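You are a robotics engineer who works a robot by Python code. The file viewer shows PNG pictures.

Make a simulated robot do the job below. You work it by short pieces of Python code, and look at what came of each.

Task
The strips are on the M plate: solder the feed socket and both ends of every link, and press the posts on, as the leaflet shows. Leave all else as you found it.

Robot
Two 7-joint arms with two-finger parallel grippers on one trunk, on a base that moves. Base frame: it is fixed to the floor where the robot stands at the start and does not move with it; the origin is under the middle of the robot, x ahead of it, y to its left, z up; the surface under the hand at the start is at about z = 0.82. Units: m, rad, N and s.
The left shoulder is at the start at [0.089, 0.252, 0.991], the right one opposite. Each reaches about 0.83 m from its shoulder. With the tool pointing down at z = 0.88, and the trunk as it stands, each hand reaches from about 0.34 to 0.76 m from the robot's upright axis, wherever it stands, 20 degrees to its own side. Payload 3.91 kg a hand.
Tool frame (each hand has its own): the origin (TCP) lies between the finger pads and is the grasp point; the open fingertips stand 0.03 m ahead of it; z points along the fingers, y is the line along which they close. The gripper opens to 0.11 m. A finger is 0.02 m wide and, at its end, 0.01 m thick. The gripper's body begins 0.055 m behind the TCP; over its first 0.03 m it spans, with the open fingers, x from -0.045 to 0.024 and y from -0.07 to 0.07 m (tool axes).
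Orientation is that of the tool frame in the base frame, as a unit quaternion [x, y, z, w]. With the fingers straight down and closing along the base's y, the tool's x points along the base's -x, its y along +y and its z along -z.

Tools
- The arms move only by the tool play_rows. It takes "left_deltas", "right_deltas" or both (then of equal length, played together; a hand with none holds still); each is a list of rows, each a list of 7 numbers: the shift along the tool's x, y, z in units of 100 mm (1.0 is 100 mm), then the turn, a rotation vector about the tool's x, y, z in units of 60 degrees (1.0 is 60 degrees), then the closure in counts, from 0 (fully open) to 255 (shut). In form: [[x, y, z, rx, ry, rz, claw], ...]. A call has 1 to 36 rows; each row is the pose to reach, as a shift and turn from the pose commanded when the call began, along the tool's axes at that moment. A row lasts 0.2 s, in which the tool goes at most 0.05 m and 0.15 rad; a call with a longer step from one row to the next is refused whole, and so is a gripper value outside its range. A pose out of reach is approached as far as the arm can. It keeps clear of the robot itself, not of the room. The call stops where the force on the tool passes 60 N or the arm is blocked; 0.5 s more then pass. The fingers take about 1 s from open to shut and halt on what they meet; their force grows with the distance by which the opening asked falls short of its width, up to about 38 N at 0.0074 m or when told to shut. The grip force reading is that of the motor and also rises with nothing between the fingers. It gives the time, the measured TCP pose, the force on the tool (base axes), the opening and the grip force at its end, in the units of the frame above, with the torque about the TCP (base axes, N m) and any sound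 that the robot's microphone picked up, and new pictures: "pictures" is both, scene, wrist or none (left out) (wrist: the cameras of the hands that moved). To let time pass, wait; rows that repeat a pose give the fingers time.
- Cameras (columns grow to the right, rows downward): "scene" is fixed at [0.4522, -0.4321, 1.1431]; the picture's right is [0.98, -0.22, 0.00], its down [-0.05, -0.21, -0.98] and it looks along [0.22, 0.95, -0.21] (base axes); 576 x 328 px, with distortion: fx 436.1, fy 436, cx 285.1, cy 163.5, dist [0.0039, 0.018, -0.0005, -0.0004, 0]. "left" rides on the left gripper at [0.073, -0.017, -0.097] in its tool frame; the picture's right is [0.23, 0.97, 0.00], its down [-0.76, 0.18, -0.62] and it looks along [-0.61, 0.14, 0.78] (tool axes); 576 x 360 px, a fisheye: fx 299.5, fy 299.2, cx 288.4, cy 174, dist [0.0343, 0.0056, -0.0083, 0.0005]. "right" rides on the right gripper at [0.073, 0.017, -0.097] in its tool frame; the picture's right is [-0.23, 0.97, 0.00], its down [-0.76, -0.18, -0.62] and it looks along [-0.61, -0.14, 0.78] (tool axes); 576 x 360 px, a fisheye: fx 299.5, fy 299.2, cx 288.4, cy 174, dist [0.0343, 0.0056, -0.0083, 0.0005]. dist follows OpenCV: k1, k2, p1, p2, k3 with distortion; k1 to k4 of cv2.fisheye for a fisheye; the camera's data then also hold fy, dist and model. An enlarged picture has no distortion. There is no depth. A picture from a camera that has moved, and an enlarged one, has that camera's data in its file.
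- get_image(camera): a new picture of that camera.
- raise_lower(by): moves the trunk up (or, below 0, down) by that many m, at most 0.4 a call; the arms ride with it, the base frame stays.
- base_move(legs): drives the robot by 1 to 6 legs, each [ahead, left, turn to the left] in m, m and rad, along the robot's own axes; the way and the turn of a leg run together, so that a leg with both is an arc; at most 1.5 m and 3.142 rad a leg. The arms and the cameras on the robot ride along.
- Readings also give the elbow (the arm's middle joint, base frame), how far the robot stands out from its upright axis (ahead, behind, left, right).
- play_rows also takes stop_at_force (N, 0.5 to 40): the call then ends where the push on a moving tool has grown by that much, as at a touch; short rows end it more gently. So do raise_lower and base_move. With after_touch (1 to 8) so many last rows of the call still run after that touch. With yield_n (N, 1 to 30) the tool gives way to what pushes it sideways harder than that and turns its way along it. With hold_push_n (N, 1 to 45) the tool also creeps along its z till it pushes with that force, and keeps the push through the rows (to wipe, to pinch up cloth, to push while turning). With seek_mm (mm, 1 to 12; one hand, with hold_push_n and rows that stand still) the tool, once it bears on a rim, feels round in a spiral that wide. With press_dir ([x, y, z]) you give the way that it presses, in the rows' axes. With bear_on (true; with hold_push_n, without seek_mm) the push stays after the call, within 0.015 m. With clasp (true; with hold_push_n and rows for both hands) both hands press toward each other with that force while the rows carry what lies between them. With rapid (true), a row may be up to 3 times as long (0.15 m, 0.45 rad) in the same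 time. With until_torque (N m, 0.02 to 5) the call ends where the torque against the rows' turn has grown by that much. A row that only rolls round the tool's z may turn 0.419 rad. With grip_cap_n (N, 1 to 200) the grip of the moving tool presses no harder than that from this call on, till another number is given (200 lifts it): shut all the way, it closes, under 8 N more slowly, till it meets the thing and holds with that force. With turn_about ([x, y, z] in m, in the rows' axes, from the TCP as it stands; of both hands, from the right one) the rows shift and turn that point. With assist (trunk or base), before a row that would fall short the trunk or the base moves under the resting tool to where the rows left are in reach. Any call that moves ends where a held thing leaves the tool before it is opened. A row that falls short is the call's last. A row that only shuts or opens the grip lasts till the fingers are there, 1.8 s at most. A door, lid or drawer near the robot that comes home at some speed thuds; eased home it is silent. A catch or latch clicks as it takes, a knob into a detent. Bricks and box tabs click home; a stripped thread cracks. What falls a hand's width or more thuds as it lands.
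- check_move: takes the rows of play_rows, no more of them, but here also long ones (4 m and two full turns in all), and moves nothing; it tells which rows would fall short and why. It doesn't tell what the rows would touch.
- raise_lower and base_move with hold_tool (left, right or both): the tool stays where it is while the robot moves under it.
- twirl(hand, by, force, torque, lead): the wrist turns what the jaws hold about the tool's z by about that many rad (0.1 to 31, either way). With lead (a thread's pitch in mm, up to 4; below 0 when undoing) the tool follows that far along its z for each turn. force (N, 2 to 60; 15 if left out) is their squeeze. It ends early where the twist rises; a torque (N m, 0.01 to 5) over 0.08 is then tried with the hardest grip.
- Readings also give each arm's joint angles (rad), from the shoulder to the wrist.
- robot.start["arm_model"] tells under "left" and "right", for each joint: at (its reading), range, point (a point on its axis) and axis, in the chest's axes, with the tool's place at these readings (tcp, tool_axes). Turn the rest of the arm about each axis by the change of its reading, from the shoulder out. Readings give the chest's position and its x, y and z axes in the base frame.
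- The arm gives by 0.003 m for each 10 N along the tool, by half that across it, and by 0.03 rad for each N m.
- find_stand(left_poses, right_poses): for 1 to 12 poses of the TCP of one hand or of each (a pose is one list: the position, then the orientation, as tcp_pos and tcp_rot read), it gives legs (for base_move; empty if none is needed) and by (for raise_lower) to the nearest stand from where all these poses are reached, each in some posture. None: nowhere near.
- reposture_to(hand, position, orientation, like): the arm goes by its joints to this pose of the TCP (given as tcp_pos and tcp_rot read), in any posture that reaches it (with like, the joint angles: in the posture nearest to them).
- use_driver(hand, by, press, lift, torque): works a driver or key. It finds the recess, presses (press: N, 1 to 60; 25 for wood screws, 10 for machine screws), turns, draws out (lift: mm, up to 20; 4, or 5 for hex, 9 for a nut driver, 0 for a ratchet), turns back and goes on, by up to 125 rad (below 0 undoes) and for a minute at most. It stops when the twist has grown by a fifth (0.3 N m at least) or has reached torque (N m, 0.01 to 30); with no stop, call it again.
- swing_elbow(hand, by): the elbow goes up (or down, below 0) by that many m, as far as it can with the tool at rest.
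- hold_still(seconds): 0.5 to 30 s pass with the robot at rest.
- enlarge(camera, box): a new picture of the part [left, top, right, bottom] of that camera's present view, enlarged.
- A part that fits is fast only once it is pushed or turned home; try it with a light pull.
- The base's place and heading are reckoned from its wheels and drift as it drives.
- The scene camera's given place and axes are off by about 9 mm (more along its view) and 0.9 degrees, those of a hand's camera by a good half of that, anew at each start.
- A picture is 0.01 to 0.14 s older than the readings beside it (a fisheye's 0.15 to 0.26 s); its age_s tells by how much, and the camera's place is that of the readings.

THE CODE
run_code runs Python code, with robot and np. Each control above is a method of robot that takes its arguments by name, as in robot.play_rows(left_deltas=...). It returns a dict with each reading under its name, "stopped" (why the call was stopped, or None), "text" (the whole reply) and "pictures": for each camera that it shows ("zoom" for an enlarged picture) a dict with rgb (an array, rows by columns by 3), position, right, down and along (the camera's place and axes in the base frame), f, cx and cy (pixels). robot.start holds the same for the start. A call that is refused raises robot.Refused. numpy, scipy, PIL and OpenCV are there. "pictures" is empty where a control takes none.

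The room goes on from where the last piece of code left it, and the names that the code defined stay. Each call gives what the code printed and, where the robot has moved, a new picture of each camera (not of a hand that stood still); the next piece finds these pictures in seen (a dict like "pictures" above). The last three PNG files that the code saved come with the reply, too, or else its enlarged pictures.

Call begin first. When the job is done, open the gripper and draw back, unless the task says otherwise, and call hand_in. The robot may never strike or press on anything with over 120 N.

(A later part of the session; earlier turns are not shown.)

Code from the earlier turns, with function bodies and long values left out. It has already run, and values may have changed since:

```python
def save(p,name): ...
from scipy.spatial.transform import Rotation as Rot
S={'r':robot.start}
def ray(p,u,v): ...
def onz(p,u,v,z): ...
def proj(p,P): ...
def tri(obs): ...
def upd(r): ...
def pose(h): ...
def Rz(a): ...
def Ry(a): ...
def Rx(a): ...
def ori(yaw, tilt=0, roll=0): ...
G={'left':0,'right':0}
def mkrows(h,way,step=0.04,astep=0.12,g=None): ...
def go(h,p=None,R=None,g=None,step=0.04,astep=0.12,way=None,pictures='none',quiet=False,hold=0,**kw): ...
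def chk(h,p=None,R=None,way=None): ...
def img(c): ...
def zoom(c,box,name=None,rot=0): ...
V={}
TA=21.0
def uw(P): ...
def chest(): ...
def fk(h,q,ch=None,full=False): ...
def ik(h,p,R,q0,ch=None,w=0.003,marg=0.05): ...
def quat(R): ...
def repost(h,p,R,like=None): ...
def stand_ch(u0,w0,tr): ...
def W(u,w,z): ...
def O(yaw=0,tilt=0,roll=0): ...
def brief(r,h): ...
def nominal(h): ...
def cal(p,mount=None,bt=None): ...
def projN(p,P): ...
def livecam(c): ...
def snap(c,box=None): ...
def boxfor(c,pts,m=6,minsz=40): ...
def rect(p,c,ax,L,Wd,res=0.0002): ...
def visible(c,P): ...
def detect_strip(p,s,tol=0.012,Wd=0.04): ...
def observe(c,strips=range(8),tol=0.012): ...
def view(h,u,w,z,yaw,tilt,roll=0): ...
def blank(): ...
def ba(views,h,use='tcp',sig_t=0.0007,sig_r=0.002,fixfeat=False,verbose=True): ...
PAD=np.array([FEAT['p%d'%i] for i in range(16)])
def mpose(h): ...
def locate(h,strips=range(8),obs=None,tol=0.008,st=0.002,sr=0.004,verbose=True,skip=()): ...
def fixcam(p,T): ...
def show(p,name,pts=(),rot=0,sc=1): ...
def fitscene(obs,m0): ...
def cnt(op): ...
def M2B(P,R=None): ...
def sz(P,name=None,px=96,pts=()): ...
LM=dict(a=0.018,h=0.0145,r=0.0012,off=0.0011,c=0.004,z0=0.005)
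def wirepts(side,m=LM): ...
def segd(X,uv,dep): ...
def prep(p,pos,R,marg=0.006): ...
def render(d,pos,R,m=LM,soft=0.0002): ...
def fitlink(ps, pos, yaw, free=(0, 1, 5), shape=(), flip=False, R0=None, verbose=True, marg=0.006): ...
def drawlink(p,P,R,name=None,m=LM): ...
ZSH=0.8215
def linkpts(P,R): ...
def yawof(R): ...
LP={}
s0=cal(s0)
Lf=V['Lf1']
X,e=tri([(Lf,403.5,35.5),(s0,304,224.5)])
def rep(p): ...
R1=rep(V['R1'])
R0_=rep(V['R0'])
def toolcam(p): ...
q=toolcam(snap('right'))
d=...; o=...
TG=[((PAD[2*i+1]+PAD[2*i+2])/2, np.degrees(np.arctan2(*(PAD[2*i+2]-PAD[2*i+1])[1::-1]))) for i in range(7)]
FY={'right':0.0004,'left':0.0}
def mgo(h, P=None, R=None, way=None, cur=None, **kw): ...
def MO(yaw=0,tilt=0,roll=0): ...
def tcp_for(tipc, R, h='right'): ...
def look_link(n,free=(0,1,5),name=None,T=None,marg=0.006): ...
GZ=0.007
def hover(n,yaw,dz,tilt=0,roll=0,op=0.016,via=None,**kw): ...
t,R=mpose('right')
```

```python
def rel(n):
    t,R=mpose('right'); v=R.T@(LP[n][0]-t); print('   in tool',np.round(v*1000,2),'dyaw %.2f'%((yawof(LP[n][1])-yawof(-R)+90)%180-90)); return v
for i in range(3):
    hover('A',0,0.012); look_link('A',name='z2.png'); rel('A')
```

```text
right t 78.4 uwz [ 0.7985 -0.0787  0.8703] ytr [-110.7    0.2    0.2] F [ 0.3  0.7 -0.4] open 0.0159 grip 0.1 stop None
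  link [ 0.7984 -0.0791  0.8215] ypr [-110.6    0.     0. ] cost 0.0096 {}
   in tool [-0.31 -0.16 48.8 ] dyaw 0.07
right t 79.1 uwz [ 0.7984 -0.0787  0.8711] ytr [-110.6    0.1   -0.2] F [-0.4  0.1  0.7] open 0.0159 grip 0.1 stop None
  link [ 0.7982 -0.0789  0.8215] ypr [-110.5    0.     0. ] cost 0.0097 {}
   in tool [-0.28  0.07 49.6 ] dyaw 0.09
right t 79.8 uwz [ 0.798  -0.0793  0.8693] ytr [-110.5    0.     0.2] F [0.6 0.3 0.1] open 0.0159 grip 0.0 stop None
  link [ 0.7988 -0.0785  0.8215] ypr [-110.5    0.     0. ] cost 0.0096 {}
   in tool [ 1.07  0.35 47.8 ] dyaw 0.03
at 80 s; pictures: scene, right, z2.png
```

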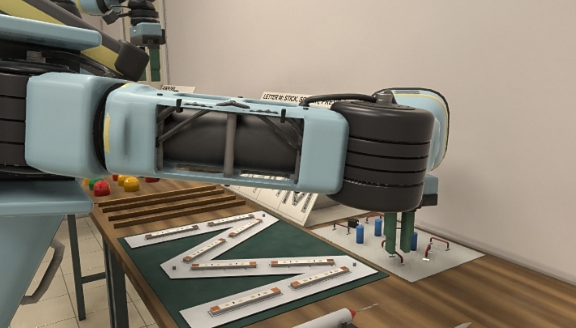

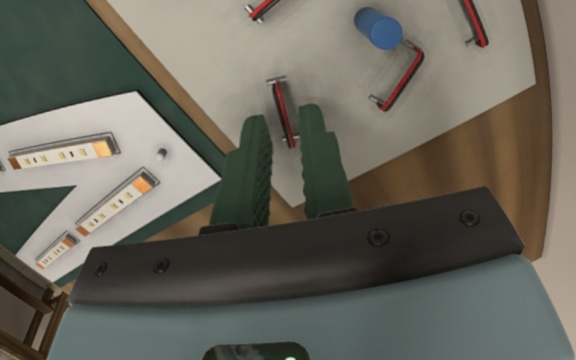

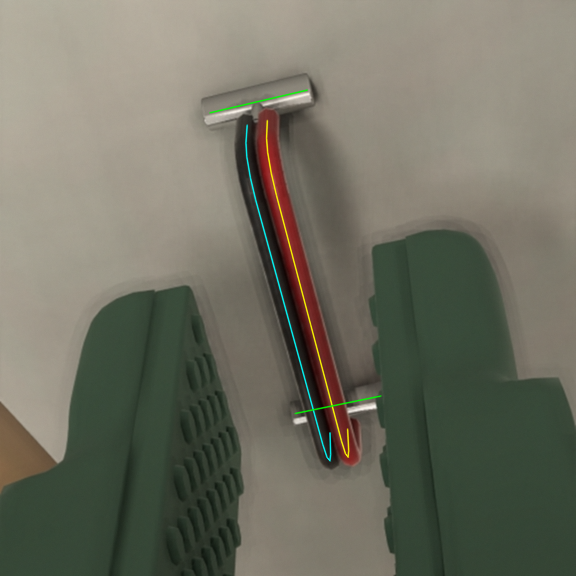

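```python
def tmove(h,d,g=None,hold=2,n=None,quiet=False,**kw):
    # pure shift d (map axes), no turn
    t,R=mpose(h); v=R.T@np.array(d,float)
    if g is not None: G[h]=g
    n=n or max(1,int(np.ceil(np.linalg.norm(v)/0.02)))
    rows=[[float(x) for x in v*(i+1)/n/0.1]+[0,0,0,G[h]] for i in range(n)]; rows+=[rows[-1]]*hold
    kw.setdefault('pictures','none')
    r=upd(robot.play_rows(**{h+'_deltas':rows},**kw))
    if not quiet or r['stopped']: brief(r,h)
    return r
def grip(h,g,n=3,**kw): 
    G[h]=g; kw.setdefault('pictures','none'); r=upd(robot.play_rows(**{h+'_deltas':[[0,0,0,0,0,0,g]]*n},**kw)); brief(r,h); return r
IH={}
def inhand(n,free=(0,1,2,3,4,5),name='z1.png',scene=True):
    T=mpose('right'); P=T[0]+T[1]@IH[n][0]; R=T[1]@IH[n][1]
    p=snap('right',boxfor('right',linkpts(P,R),8))
    P,R,m=fitlink([p],P,0,R0=R,free=free,marg=0.004,verbose=False)
    new=(T[1].T@(P-T[0]),T[1].T@R)
    print('   in hand',np.round(new[0]*1000,2),'change deg',np.round(Rot.from_matrix(IH[n][1].T@new[1]).as_rotvec()*57.3,1),'was',np.round(IH[n][0]*1000,2))
    drawlink(p,P,R,name); return new
hover('A',0,0.0); look_link('A',name='z1.png'); v=rel('A')
t,R=mpose('right'); IH['A']=(v,R.T@LP['A'][1])
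grip('right',255,4,grip_cap_n=10)
tmove('right',[0,0,0.05],n=5)
new=inhand('A',free=(0,1,3,5),name='z2.png')
t,R=mpose('right'); p=sz(t+R@new[0]+[0,0,0.01]); p['rgb']=drawlink(p,t+R@new[0],R@new[1]); show(p,'z3.png',sc=2)
```

```text
right t 80.5 uwz [ 0.7973 -0.0783  0.8587] ytr [-110.5    0.     0.2] F [-0.5  0.9  0.1] open 0.0159 grip 0.1 stop None
  link [ 0.7974 -0.0786  0.8215] ypr [-110.5    0.     0. ] cost 0.0126 {}
   in tool [-0.19  0.04 37.2 ] dyaw 0.04
right t 82.5 uwz [ 0.7972 -0.0784  0.8584] ytr [-110.5    0.     0.2] F [ 0.2 -0.3  0.8] open 0.0037 grip 11.0 stop None
right t 84.0 uwz [ 0.799  -0.0793  0.9077] ytr [-110.5    0.     0.2] F [-0.2  0.2 -0.4] open 0.0037 grip 11.6 stop None
   in hand [-0.15  0.25 37.2 ] change deg [ 1.3  0.  -1. ] was [-0.19  0.04 37.2 ]
at 84 s; pictures: scene, right, z1.png, z2.png, z3.png
```

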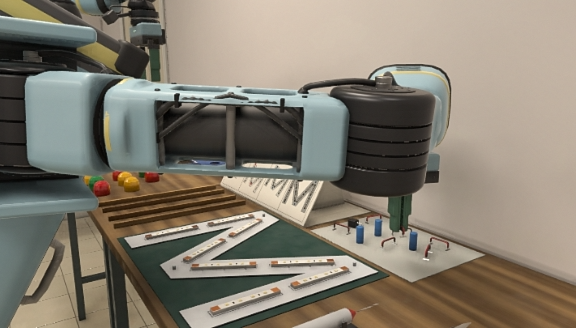

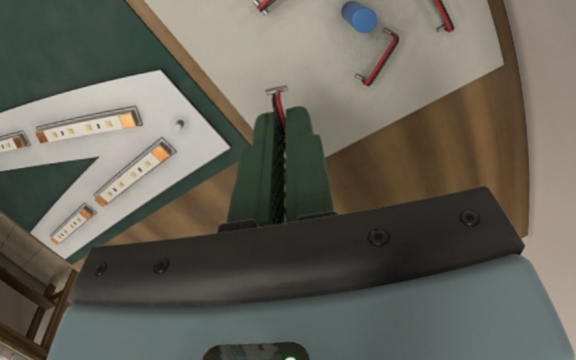

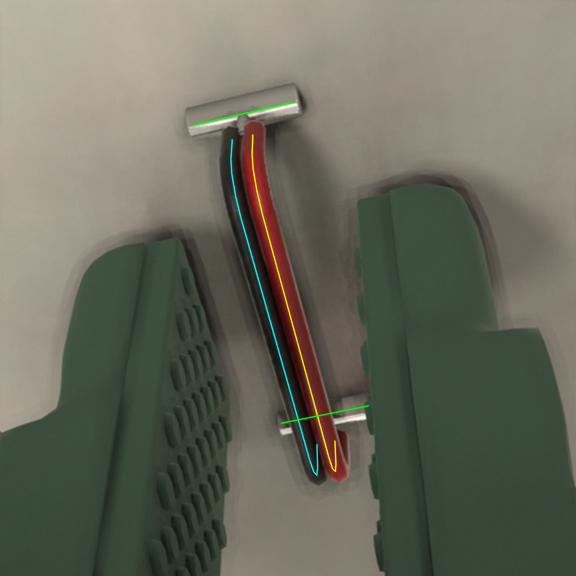

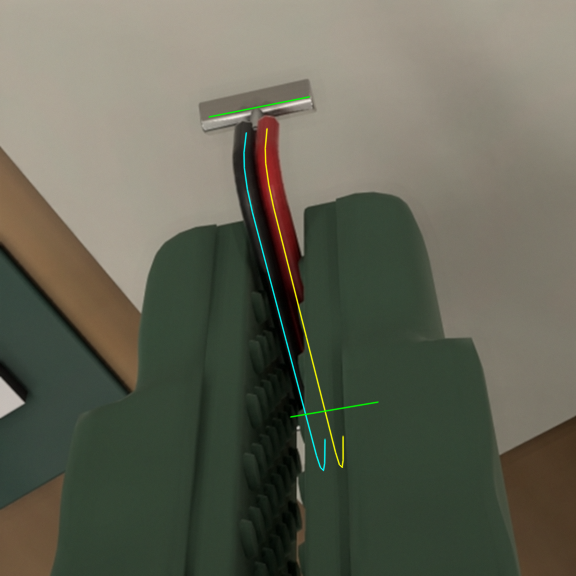

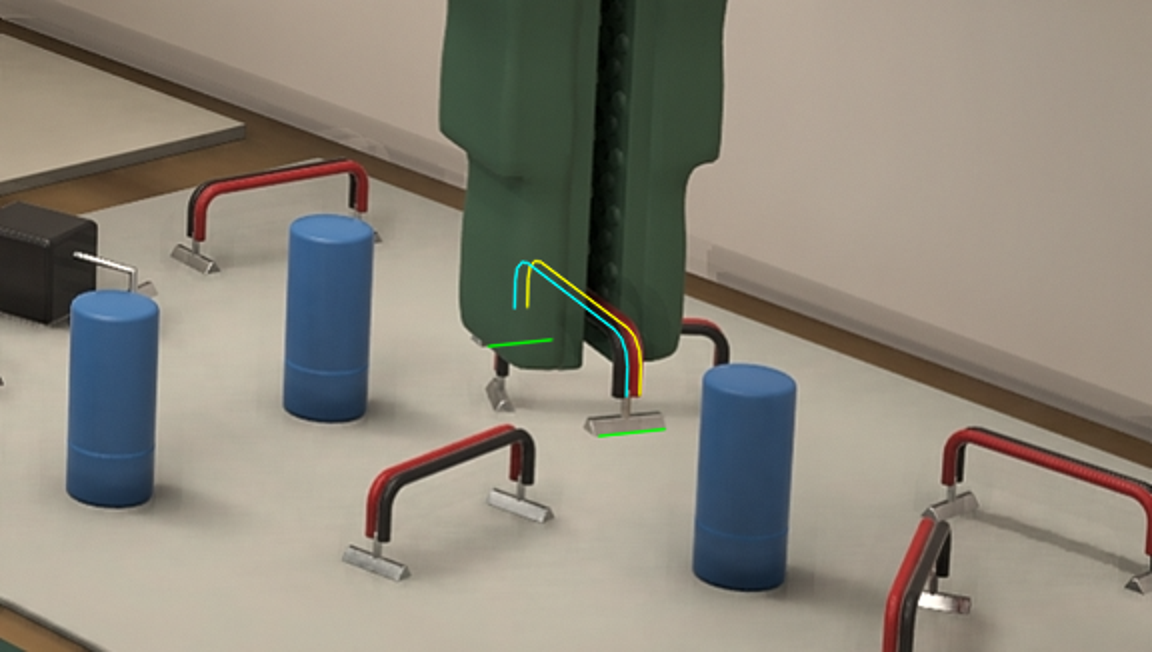

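```python
IH['A']=(np.array([new[0][0],FY['right'],new[0][2]]),IH['A'][1])
def hand_for(n,i,dz):
    c,y=TG[i]; Rl=Rz(y); Rh=Rl@IH[n][1].T; return c+[0,0,dz]-Rh@IH[n][0],Rh
def near_strips(P,d=0.16): return [s for s in range(8) if np.linalg.norm(((PAD[2*s]+PAD[2*s+1])/2-P)[:2])<d]
def place_err(n,i,T):
    c,y=TG[i]; P=T[0]+T[1]@IH[n][0]; R=T[1]@IH[n][1]
    e=Rot.from_matrix(Rz(y).T@R).as_rotvec()*57.3; print('   link err mm',np.round((P-c)*1000,2),'deg',np.round(e,2)); return P,R
def align(n,i,dz,T=None,name=None):
    t,R=hand_for(n,i,dz); mgo('right',t,R,cur=T,hold=2,quiet=True)
    T=locate('right',near_strips(TG[i][0],0.22),tol=0.005); P,R=place_err(n,i,T)
    if name:
        p=fixcam(snap('right',boxfor('right',np.r_[linkpts(P,R),linkpts(TG[i][0],R)],12)),T); p['rgb']=drawlink(p,P,R); show(p,name,[PAD[2*i+1],PAD[2*i+2]])
    return T
T=align('A',5,0.06)
T=align('A',5,0.012,T)
T=align('A',5,0.003,T)
T=align('A',5,0.002,T,'z1.png')
sz(TG[5][0]+[0,0,0.005],'z2.png')
```

```text
locate right 16 d mm/mrad [-0.7 -1.6  0.2 -1.1 -2.5  1.8] rms 0.35 sd [0.08 0.13 0.19]
   link err mm [ 0.91  0.95 60.08] deg [-0.34 -0.   -0.19]
  locate right 12 d mm/mrad [-0.3 -1.   0.5 -1.3  1.3 -2.2] rms 0.5 sd [0.06 0.1  0.18]
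   link err mm [-0.78 -0.85 12.67] deg [0.3  0.16 0.25]
  locate right 11 d mm/mrad [-0.  -0.1 -0.8 -2.1  4.2 -0.4] rms 0.15 sd [0.06 0.09 0.17]
   link err mm [0.23 1.07 3.39] deg [-0.47 -0.03 -0.22]
  locate right 9 d mm/mrad [-1.   0.1 -0.6 -0.6  0.3  2.8] rms 0.15 sd [0.07 0.09 0.19]
   link err mm [-0.64  0.22  1.65] deg [ 0.2  -0.18 -0.04]
at 88 s; pictures: scene, right, z1.png, z2.png
```

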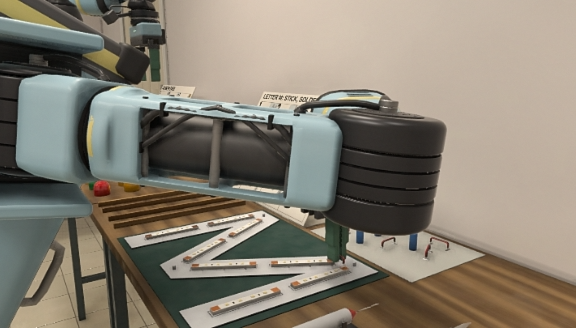

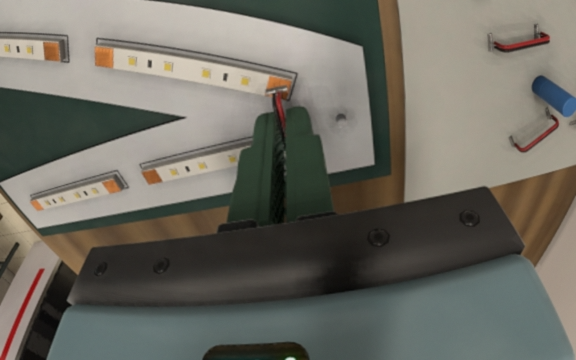

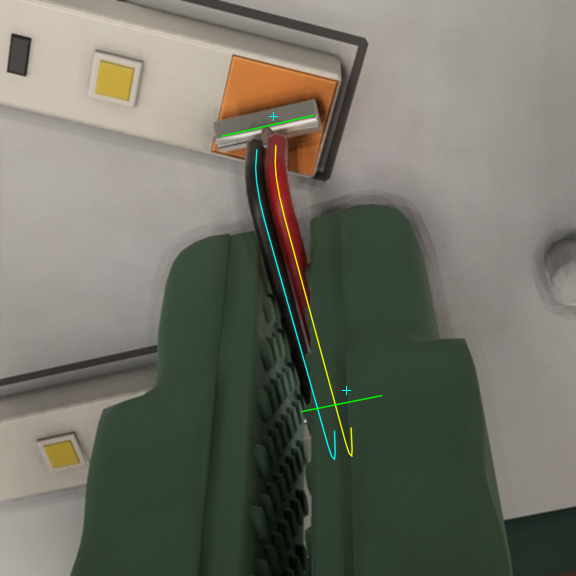

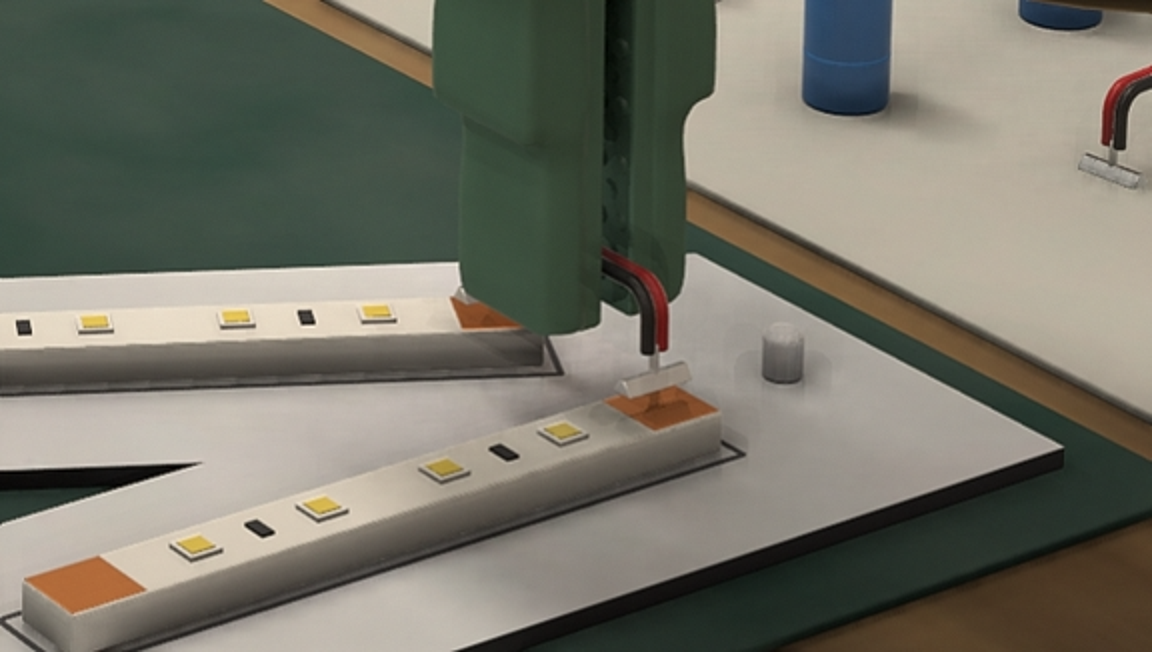

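```python
r=tmove('right',[0.0005,-0.0002,-0.0005],hold=1,quiet=True)
r=tmove('right',[0,0,-0.004],n=14,hold=0,stop_at_force=1.5)
T=locate('right',near_strips(TG[5][0],0.22),tol=0.005); P,R=place_err('A',5,T)
p=fixcam(snap('right',boxfor('right',linkpts(P,R),12)),T); p['rgb']=drawlink(p,P,R); show(p,'z1.png',[PAD[11],PAD[12]])
sz(TG[5][0]+[0,0,0.005],'z2.png')
```

```text
right t 91.0 uwz [ 0.6903 -0.0473  0.8668] ytr [-90.8   0.2   0.4] F [-0.8 -0.4  0.2] open 0.0037 grip 11.4 stop stopped in row 12 (right hand): the force on the tool changed by as much as was asked; the commanded pose now lies on the row's line, as far along as the tool got
   >> stopped in row 12 (right hand): the force on the tool changed by as much as was asked; the commanded pose now lies on the row's line, as far along as the tool got
  locate right 9 d mm/mrad [-0.3 -0.6 -0.  -1.7  0.9  2.6] rms 0.15 sd [0.07 0.09 0.19]
   link err mm [-0.62  0.05 -1.65] deg [ 0.17 -0.25 -0.05]
at 91 s; pictures: scene, z1.png, z2.png
```

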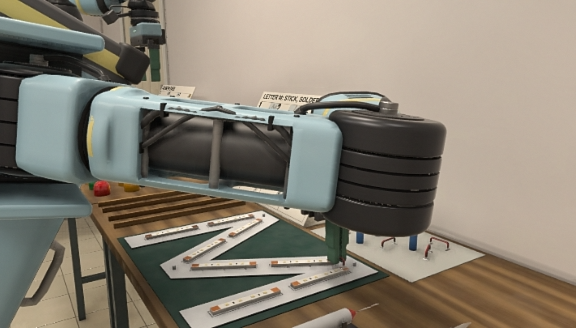

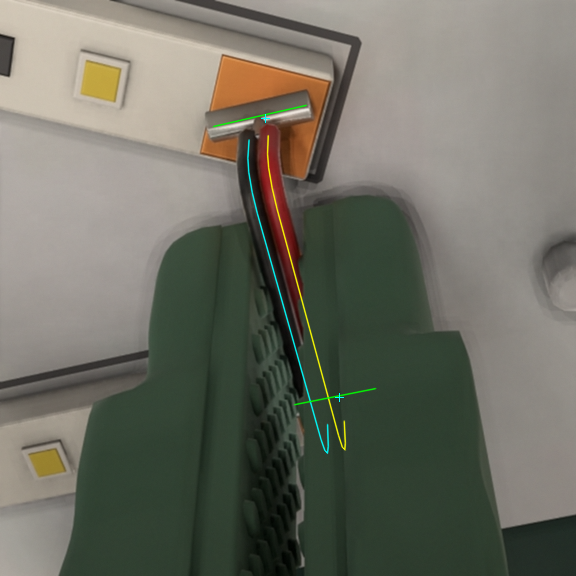

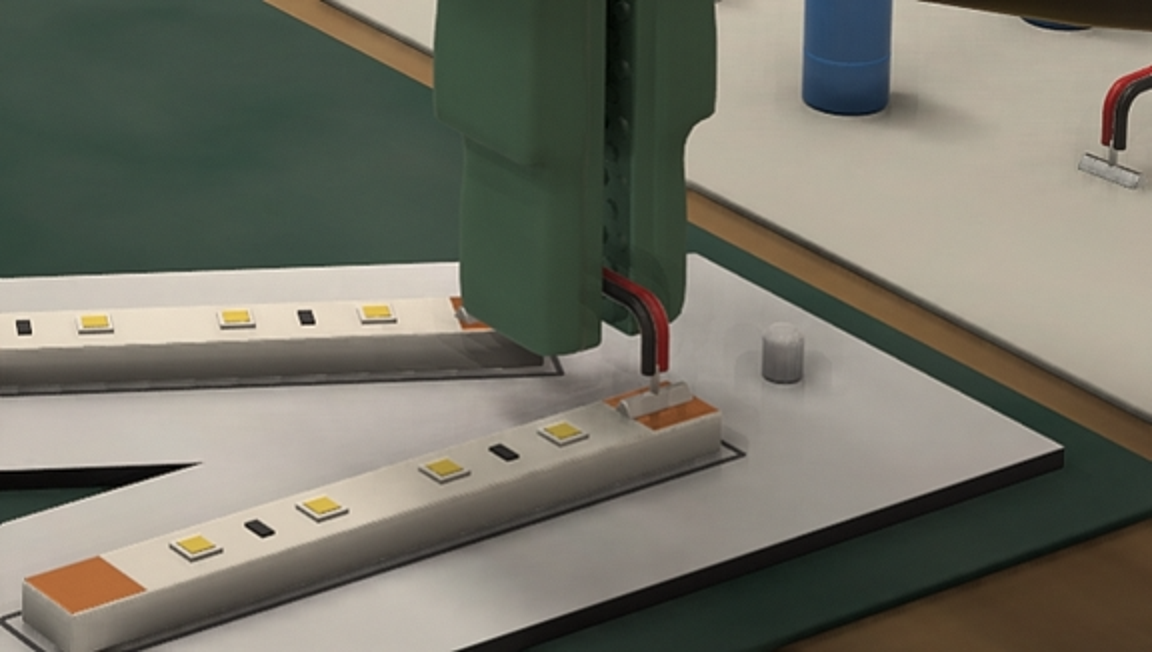

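```python
def check_placed(n,i,name='z1.png'):
    T=locate('right',near_strips(TG[i][0],0.22),tol=0.005); c,y=TG[i]
    p=fixcam(snap('right',boxfor('right',linkpts(c,Rz(y)),12)),T)
    P,R,m=fitlink([p],c+[0,0,DZL],y,verbose=False); LP[n]=(P,R)
    print('   placed',n,i,'err mm',np.round((P-c)*1000,2),'dyaw',round((yawof(R)-y+180)%360-180,2))
    p['rgb']=drawlink(p,P,R); show(p,name,[PAD[2*i+1],PAD[2*i+2]])
DZL=0.0
grip('right',cnt(0.016),4)
tmove('right',[0,0,0.035],n=5)
check_placed('A',5)
p=sz(TG[5][0]+[0,0,0.005]); 
P,R,m=fitlink([p],LP['A'][0],yawof(LP['A'][1]),free=(2,))
p['rgb']=drawlink(p,*LP['A']); show(p,'z2.png',sc=2)
```

```text
right t 92.1 uwz [ 0.6903 -0.0473  0.8668] ytr [-90.8   0.2   0.4] F [-0.3 -1.1  0.5] open 0.0157 grip 0.1 stop None
right t 93.6 uwz [ 0.6914 -0.047   0.9023] ytr [-90.8   0.2   0.5] F [-0.1 -0.1  0.3] open 0.0157 grip 0.0 stop None
  locate right 12 d mm/mrad [-1.  -0.4 -0.3 -0.2  2.8  2.6] rms 0.12 sd [0.07 0.11 0.2 ]
   placed A 5 err mm [-0.61  0.83  0.  ] dyaw -0.56
  link [ 0.6906 -0.0475  0.8303] ypr [-91.1   0.    0. ] cost 0.0139 {}
at 94 s; pictures: scene, right, z1.png, z2.png
```

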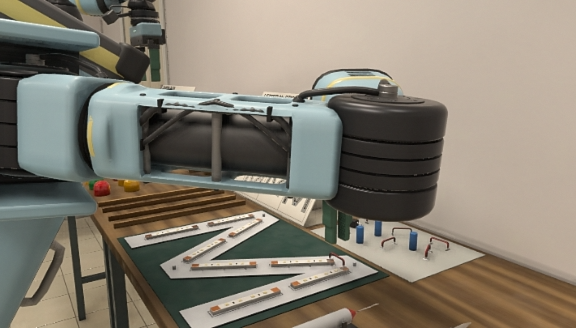

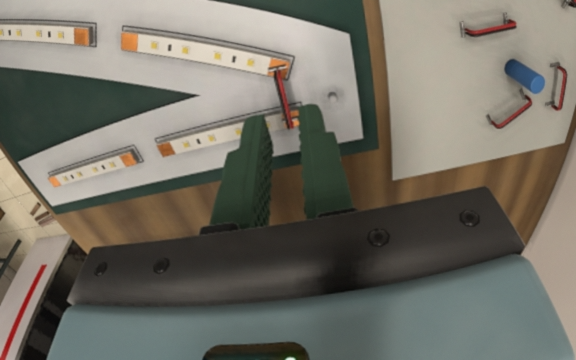

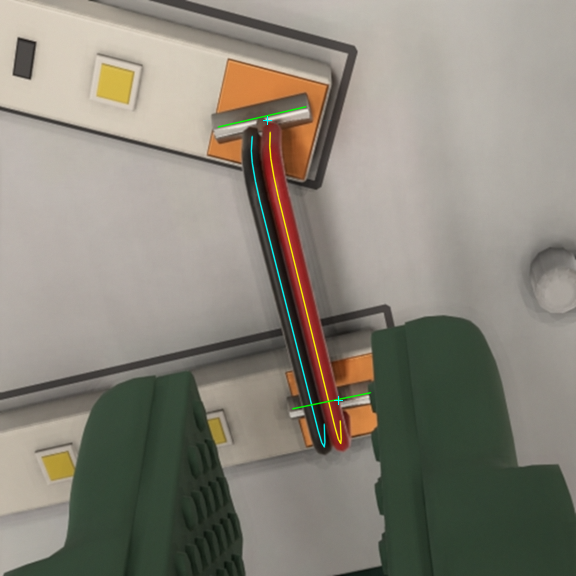

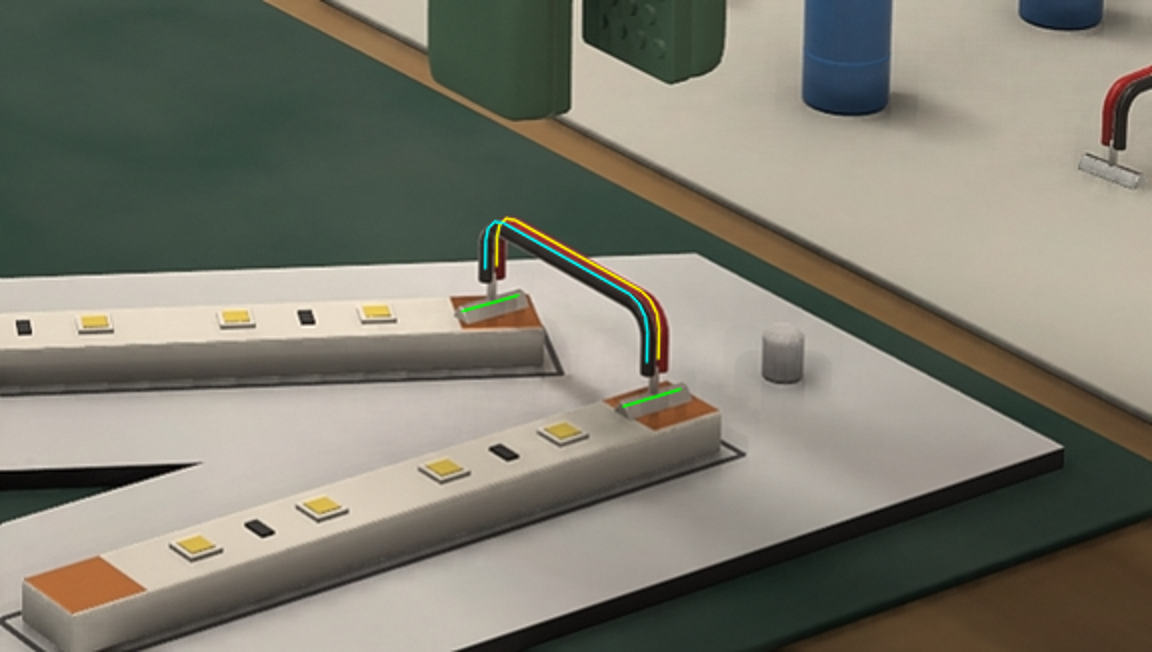

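```python
LM.update(h=0.014,z0=0.005); ZSH=0.8223; GZ=0.0065
for n in 'BCDEFG': LP[n][0][2]=ZSH
tmove('right',[0,0,0.04])
def mchk(h,way):
    rows=mkrows(h,[M2B(P,R) for P,R in way],0.15,0.5); r=robot.check_move(**{h+'_deltas':rows}); print(r['text'])
for n,yo,tl,ro in [('B',0,0,0),('C',-90,0,0),('D',0,0,0),('E',0,0,0),('F',180,20,0),('G',180,0,12)]:
    P,R=LP[n]; y=yawof(R)+yo; Rh=MO(y,tl,ro); print(n,round(y),'tool z',Rh[:,2],end=' ')
    via=[([0.75,-0.03,0.95],MO(-170))] if n=='F' else []
    mchk('right',via+[(tcp_for(P+[0,0,0.06],Rh),Rh),(tcp_for(P+[0,0,GZ],Rh),Rh)])
```

```text
right t 94.7 uwz [ 0.6913 -0.048   0.9414] ytr [-90.8   0.2   0.4] F [ 0.4 -0.   1.2] open 0.0157 grip 0.1 stop None
B 31 tool z [ 0.  0. -1.] right hand would fall short: row 5, 6 (row 5: joint 7 at its end (1 is at the shoulder); short by 0.008 m and 0.105 rad; another posture of the arm reaches the last pose; with assist the robot looks for a place from which the rows are in reach)
C 5 tool z [ 0.  0. -1.] every row is in reach
D 7 tool z [ 0.  0. -1.] every row is in reach
E -38 tool z [ 0.  0. -1.] every row is in reach
F 103 tool z [-0.0776  0.3331 -0.9397] every row is in reach
G 353 tool z [ 0.0245  0.2065 -0.9781] every row is in reach
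at 95 s; pictures: scene, right
```

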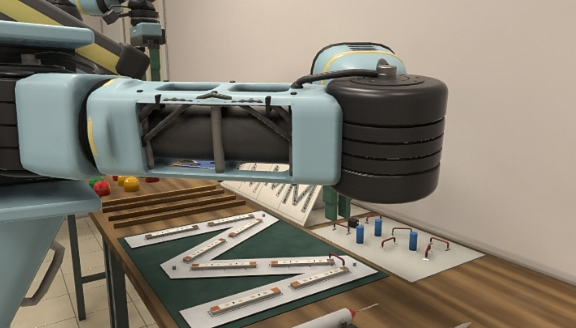

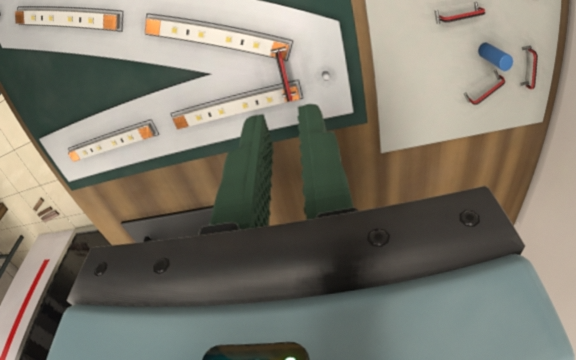

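```python
def turn_to(y,P=(0.72,-0.02,0.95)):
    # turn the empty or loaded hand about the vertical the way the wrist allows (range about -290..30)
    t,R=mpose('right'); y0=yawof(-R); y0=y0-360 if y0>65 else y0; y=((y+295)%360)-295
    n=max(1,int(np.ceil(abs(y-y0)/100)))
    for k in range(1,n+1): mgo('right',P,MO(y0+(y-y0)*k/n),astep=0.14,quiet=True)
def pick(n,yo=0,tilt=0,roll=0,op=0.016,high=0.06):
    kw=dict(tilt=tilt,roll=roll,op=op,quiet=True)
    r=hover(n,yo,high,**kw); 
    if 'out of reach' in r['text']: print(r['text']); raise RuntimeError('reach')
    look_link(n); hover(n,yo,0.018,**kw); look_link(n); hover(n,yo,0.012,**kw); look_link(n); rel(n)
    for k in range(3):
        hover(n,yo,0.0,**kw); look_link(n,name='z1.png'); v=rel(n)
        t,R=mpose('right'); e=R.T@(tcp_for(LP[n][0]+[0,0,GZ],R)-t)
        if abs(e[1])<0.0005 and abs(e[0])<0.002: break
    IH[n]=(v+[0,-e[1],0],R.T@LP[n][1])
    r=grip('right',255,4,grip_cap_n=10)
    tmove('right',[0,0,0.05],n=5,quiet=True)
    return inhand(n,free=(0,1,3,5),name='z2.png')
def place(n,i,first=True):
    T=None
    if first: T=align(n,i,0.06)
    T=align(n,i,0.012,T); T=align(n,i,0.004,T)
    for k in range(3):
        T=align(n,i,0.0025,T); P=T[0]+T[1]@IH[n][0]
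        if np.linalg.norm((P-TG[i][0])[:2])<0.0006: break
    dz=P[2]-TG[i][0][2]
    r=tmove('right',[0,0,-dz-0.003],n=int((dz+0.003)/0.0003),hold=0,stop_at_force=1.5,quiet=True)
    T=locate('right',near_strips(TG[i][0],0.22),tol=0.005); P,R=place_err(n,i,T)
    p=fixcam(snap('right',boxfor('right',linkpts(P,R),12)),T); p['rgb']=drawlink(p,P,R); show(p,'z2.png',[PAD[2*i+1],PAD[2*i+2]])
    return r['stopped'] is not None
def release(n,i,op=0.016):
    grip('right',cnt(op),4); tmove('right',[0,0,0.035],n=5,quiet=True); check_placed(n,i,'z3.png'); tmove('right',[0,0,0.04],quiet=True)
turn_to(7)
new=pick('D')
if S['r']['right_opening']>0.003 and np.linalg.norm(new[0]-IH['D'][0])<0.001:
    turn_to(-90,(0.62,0.05,0.95))
    if place('D',3): release('D',3)
```

```text
link [ 0.8331 -0.0242  0.8223] ypr [6.7 0.  0. ] cost 0.0058 {}
  link [ 0.8323 -0.024   0.8223] ypr [6.6 0.  0. ] cost 0.0068 {}
  link [ 0.8322 -0.0264  0.8223] ypr [6.5 0.  0. ] cost 0.0080 {}
   in tool [-0.68  0.11 48.4 ] dyaw 0.09
  link [ 0.8326 -0.0242  0.8223] ypr [6.5 0.  0. ] cost 0.0149 {}
   in tool [ 0.65  0.03 35.9 ] dyaw 0.10
right t 102.6 uwz [ 0.8334 -0.0244  0.8581] ytr [ 6.4 -0.1  0.1] F [ 0.2 -0.4  0.8] open 0.0033 grip 13.2 stop None
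   in hand [ 0.25  0.72 35.9 ] change deg [ 2.8  0.  -1.2] was [ 0.65  0.38 35.9 ]
  locate right 9 d mm/mrad [-0.   0.3  0.6  1.3 -0.8  9.2] rms 0.14 sd [0.21 0.24 0.24]
   link err mm [ 0.65  2.87 61.57] deg [ 0.23 -0.07  0.2 ]
  locate right 5 d mm/mrad [-0.2  0.2 -0.4 -1.1 -2.8  4.2] rms 0.13 sd [0.14 0.11 0.22]
   link err mm [ 0.    0.22 10.05] deg [-0.2  -0.02 -0.25]
  locate right 5 d mm/mrad [-0.2  0.5  0.5 -2.4 -0.7  3.4] rms 0.16 sd [0.12 0.1  0.2 ]
   link err mm [-1.2   0.22  4.5 ] deg [-0.32 -0.1  -0.3 ]
  locate right 5 d mm/mrad [-0.5 -0.3  0.2 -0.9 -1.5  2.3] rms 0.1 sd [0.11 0.09 0.2 ]
   link err mm [-0.15 -0.07  2.29] deg [0.48 0.09 0.21]
right t 112.8 uwz [0.4935 0.0918 0.8677] ytr [-90.2  -0.2   0.5] F [-0.3 -0.2 -0.4] open 0.0035 grip 11.9 stop stopped in row 7 (right hand): the force on the tool changed by as much as was asked; the commanded pose now lies on the row's line, as far along as the tool got
   >> stopped in row 7 (right hand): the force on the tool changed by as much as was asked; the commanded pose now lies on the row's line, as far along as the tool got
  locate right 5 d mm/mrad [ 0.1  1.5 -0.4 -0.8  0.4  1.6] rms 0.11 sd [0.1  0.09 0.19]
   link err mm [-0.06 -0.05  0.17] deg [0.38 0.1  0.17]
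right t 113.9 uwz [0.4931 0.0915 0.8677] ytr [-90.2  -0.2   0.5] F [-0.1 -0.3  0.1] open 0.0157 grip 0.1 stop None
  locate right 8 d mm/mrad [ 0.6  1.  -1.3  0.5 -0.1  1.1] rms 0.15 sd [0.15 0.17 0.22]
   placed D 3 err mm [-0.02 -0.49  0.  ] dyaw -0.32
at 116 s; pictures: scene, right, z1.png, z2.png, z3.png
```

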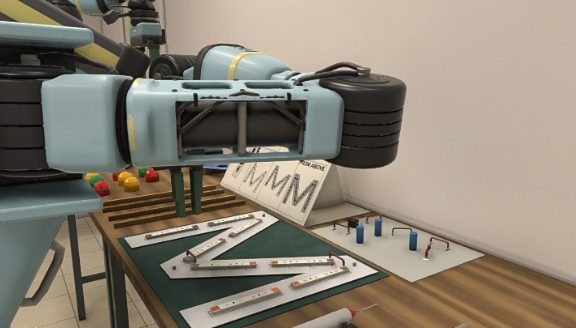

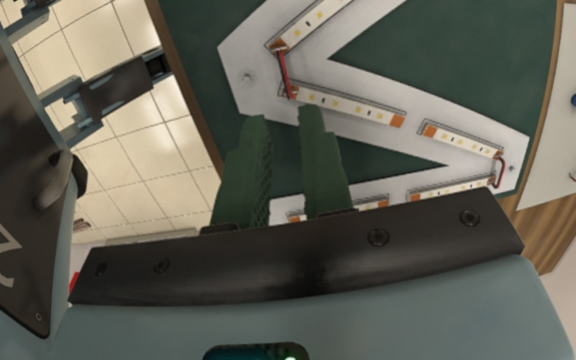

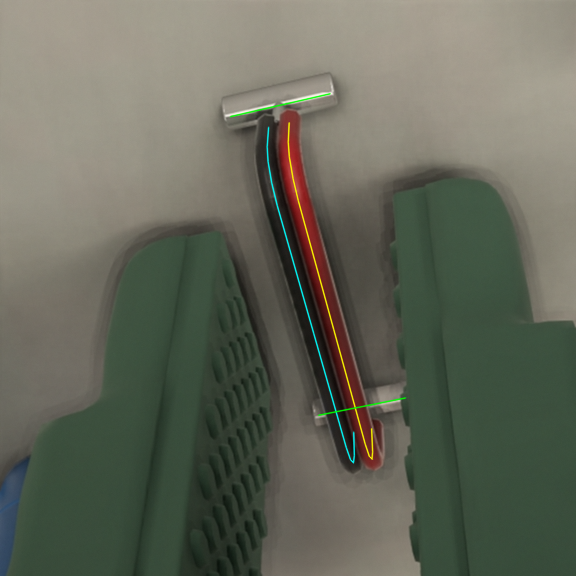

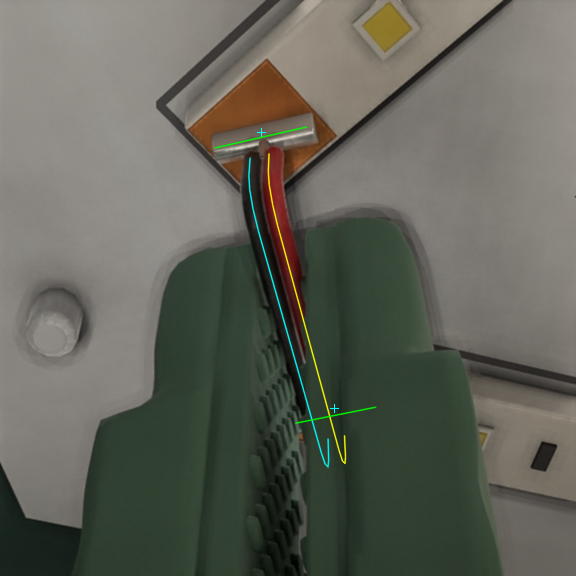

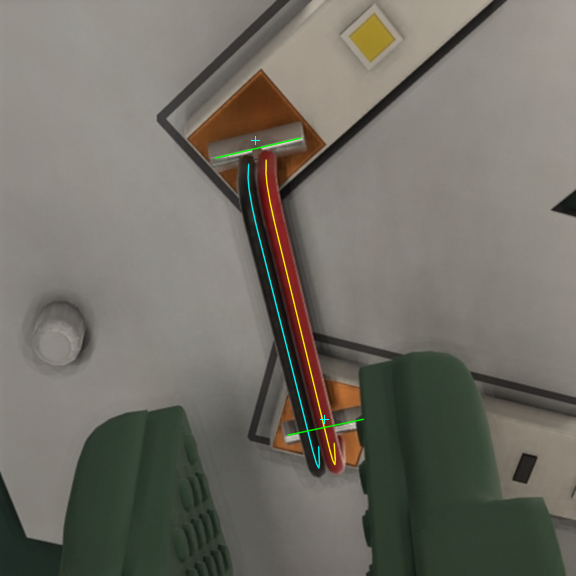

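```python
turn_to(-38)
new=pick('E',tilt=10)
if S['r']['right_opening']>0.003 and np.linalg.norm(new[0]-IH['E'][0])<0.0012:
    mgo('right',[0.78,-0.01,0.93],None,quiet=True)
    turn_to(-90,(0.66,0.04,0.95))
    mgo('right',[0.66,0.20,0.95],None,quiet=True)
    if place('E',1): release('E',1)
```

```text
link [0.899  0.004  0.8223] ypr [-38.5   0.    0. ] cost 0.0038 {}
  link [0.8972 0.0029 0.8223] ypr [-38.3   0.    0. ] cost 0.0080 {}
  link [0.898  0.0025 0.8223] ypr [-38.3   0.    0. ] cost 0.0090 {}
   in tool [ 2.3   0.68 49.78] dyaw 0.24
  link [0.8981 0.0022 0.8223] ypr [-38.4   0.    0. ] cost 0.0124 {}
   in tool [ 1.22  1.68 35.41] dyaw -0.14
  link [0.8971 0.0017 0.8223] ypr [-38.4   0.    0. ] cost 0.0104 {}
   in tool [ 1.39  0.43 36.72] dyaw 0.26
right t 124.8 uwz [0.8929 0.0046 0.8588] ytr [-38.7  10.   -0.1] F [-0.2 -0.3 -0.3] open 0.0036 grip 11.7 stop None
   in hand [ 1.22  0.7  36.75] change deg [ 3.  -0.  -1.5] was [ 1.39  0.41 36.72]
  locate right 13 d mm/mrad [ 1.3  0.3 -0.7 -0.9  3.2 -0.2] rms 0.18 sd [0.1  0.13 0.21]
   link err mm [-0.51  1.52 58.27] deg [ 0.15 -0.08 -0.23]
  locate right 8 d mm/mrad [-0.3 -0.4 -0.3 -1.2  2.4 -0. ] rms 0.1 sd [0.06 0.12 0.2 ]
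   link err mm [ 1.16 -0.62 12.27] deg [ 0.16 -0.09  0.26]
  locate right 7 d mm/mrad [ 0.1 -0.1  0.4 -1.   3.2 -0.7] rms 0.15 sd [0.07 0.13 0.22]
   link err mm [-0.31 -0.35  5.21] deg [-0.3   0.17 -0.23]
  locate right 7 d mm/mrad [ 1.4  1.1 -1.6  0.2  1.9  3. ] rms 0.14 sd [0.07 0.13 0.21]
   link err mm [-0.55 -0.56  2.34] deg [ 0.1  -0.08  0.27]
  locate right 7 d mm/mrad [ 0.1  0.6 -0.  -1.5  1.5  1.6] rms 0.16 sd [0.07 0.13 0.21]
   link err mm [ 1.1  -0.14  2.6 ] deg [ 0.1  -0.08 -0.23]
  locate right 7 d mm/mrad [ 1.6  0.1 -0.3 -1.3  0.8  2. ] rms 0.11 sd [0.07 0.13 0.21]
   link err mm [-0.13  0.58  2.61] deg [ 0.14 -0.07 -0.21]
right t 138.8 uwz [0.6905 0.2409 0.8675] ytr [-90.8  10.    0.1] F [0.2 1.  0.9] open 0.0036 grip 12.0 stop stopped in row 13 (right hand): the force on the tool changed by as much as was asked; the commanded pose now lies on the row's line, as far along as the tool got
   >> stopped in row 13 (right hand): the force on the tool changed by as much as was asked; the commanded pose now lies on the row's line, as far along as the tool got
  locate right 7 d mm/mrad [ 0.6 -0.7 -0.5 -2.1  2.2  2. ] rms 0.18 sd [0.07 0.13 0.2 ]
   link err mm [-0.62 -0.46 -0.36] deg [ 0.06 -0.11 -0.21]
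right t 139.9 uwz [0.6905 0.2409 0.8674] ytr [-90.8  10.    0.1] F [0.3 0.3 0.2] open 0.0157 grip 0.0 stop None
  locate right 11 d mm/mrad [ 1.  -0.2  0.6 -1.3  0.4  2.2] rms 0.11 sd [0.08 0.12 0.21]
   placed E 1 err mm [-0.44 -0.27  0.  ] dyaw -0.74
at 143 s; pictures: scene, right, z1.png, z2.png, z3.png
```

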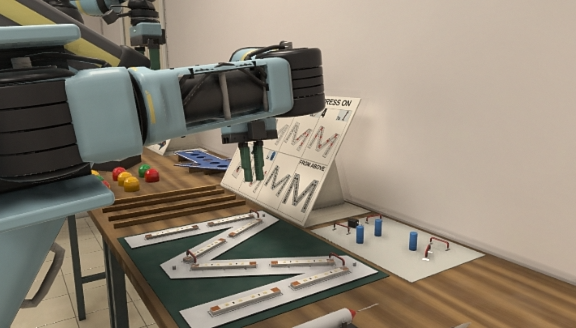

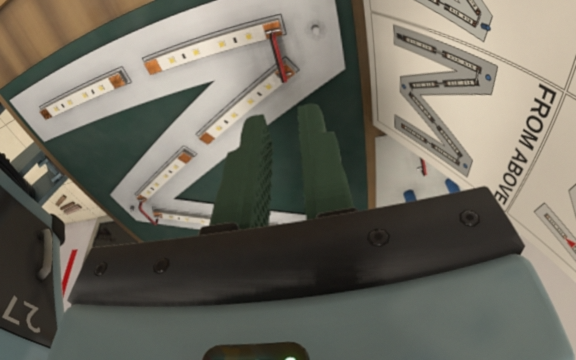

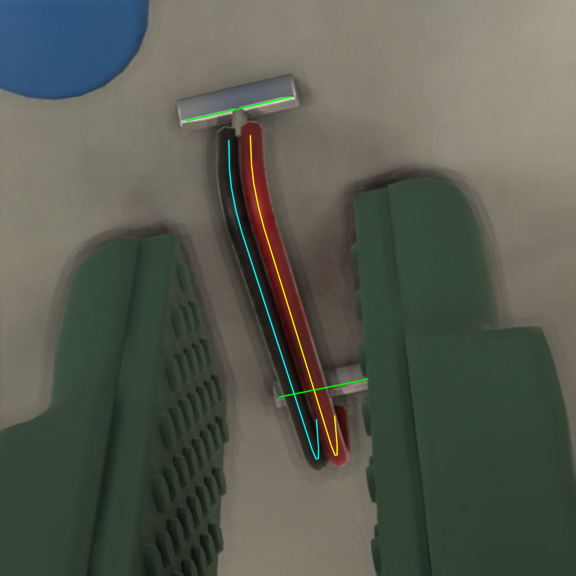

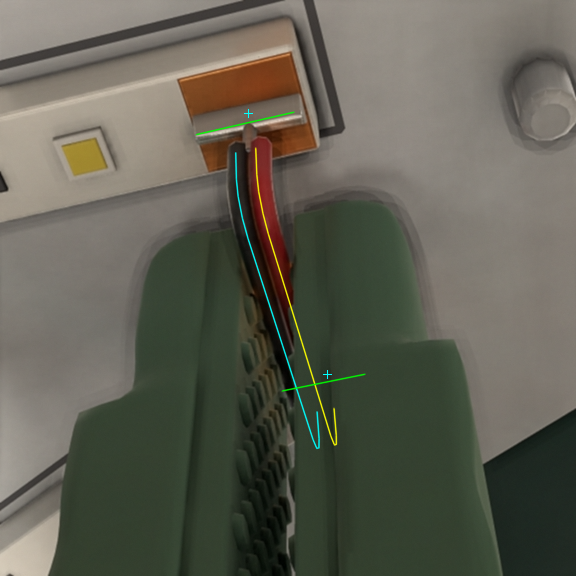

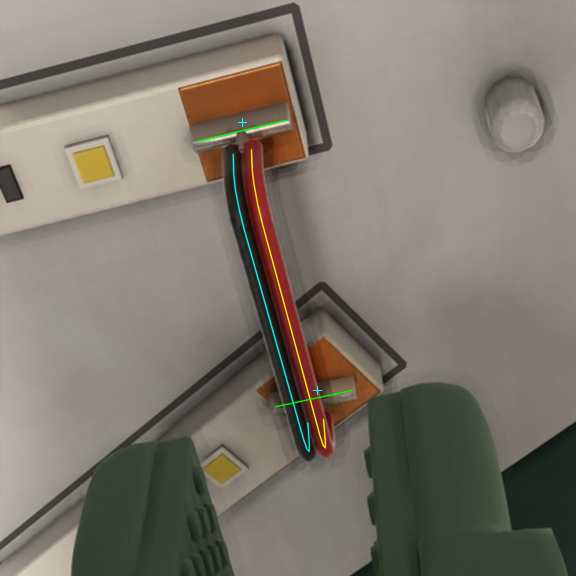

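```python
mgo('right',[0.65,0.1,0.96],MO(-90),quiet=True)
turn_to(-149,(0.72,-0.05,0.95))
new=pick('B',yo=180,tilt=-10)
if S['r']['right_opening']>0.003 and np.linalg.norm(new[0]-IH['B'][0])<0.0012:
    mgo('right',[0.78,-0.06,0.94],None,quiet=True)
    turn_to(-180,(0.64,0.04,0.95))
    mgo('right',[0.58,0.22,0.95],None,quiet=True)
    if place('B',0): release('B',0)
```

```text
link [ 0.8604 -0.0917  0.8223] ypr [31.1  0.   0. ] cost 0.0085 {}
  link [ 0.861  -0.0922  0.8223] ypr [30.4  0.   0. ] cost 0.0095 {}
  link [ 0.8607 -0.0929  0.8223] ypr [30.9  0.   0. ] cost 0.0100 {}
   in tool [-3.34  0.17 48.25] dyaw 0.04
  link [ 0.8591 -0.0934  0.8223] ypr [30.9  0.   0. ] cost 0.0199 {}
   in tool [-1.8   0.7  37.48] dyaw 0.19
right t 151.3 uwz [ 0.8545 -0.0959  0.8594] ytr [-149.3  -10.3   -0.5] F [0.1 0.9 0.5] open 0.0034 grip 13.1 stop None
   in hand [-1.66  1.02 37.5 ] change deg [-1.2 -0.   0.7] was [-1.8   0.45 37.48]
  locate right 8 d mm/mrad [ 2.7  1.4  0.5 -3.4  0.6  0. ] rms 0.71 sd [0.27 0.16 0.31]
   link err mm [ 0.21  1.67 60.23] deg [-0.13 -0.13 -0.11]
  locate right 6 d mm/mrad [ 1.5  1.2 -0.1 -1.7  2.6  0.3] rms 0.14 sd [0.13 0.08 0.21]
   link err mm [-0.28 -0.03 11.32] deg [-0.03 -0.02 -0.1 ]
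  locate right 4 d mm/mrad [ 0.8  0.2 -0.5 -0.6  1.2  0.6] rms 0.06 sd [0.13 0.18 0.35]
   link err mm [-0.16 -0.33  4.88] deg [-0.06  0.03 -0.09]
  locate right 3 d mm/mrad [ 2.   0.3 -0.2  0.4 -0.7  1.1] rms 0.04 sd [0.12 0.17 0.35]
   link err mm [-0.17 -0.28  1.94] deg [-0.   -0.07 -0.06]
right t 162.2 uwz [0.5743 0.2533 0.8671] ytr [179.5 -10.3  -0.5] F [ 0.1 -0.   0.3] open 0.0038 grip 11.8 stop stopped in row 8 (right hand): the force on the tool changed by as much as was asked; the commanded pose now lies on the row's line, as far along as the tool got
   >> stopped in row 8 (right hand): the force on the tool changed by as much as was asked; the commanded pose now lies on the row's line, as far along as the tool got
  locate right 4 d mm/mrad [ 0.7  0.7  0.6 -1.8  2.6  1. ] rms 0.07 sd [0.12 0.16 0.36]
   link err mm [-0.23 -0.14 -0.54] deg [-0.13  0.12 -0.06]
right t 163.4 uwz [0.5746 0.2531 0.8671] ytr [-179.9   -9.9   -0.7] F [-0.6  0.4 -0.5] open 0.0156 grip 0.1 stop None
  locate right 7 d mm/mrad [ 1.3  0.6  0.6 -1.2  1.  -0.9] rms 0.12 sd [0.17 0.11 0.25]
   placed B 0 err mm [ 0.15 -0.23  0.  ] dyaw -0.5
at 166 s; pictures: scene, right, z1.png, z2.png, z3.png
```

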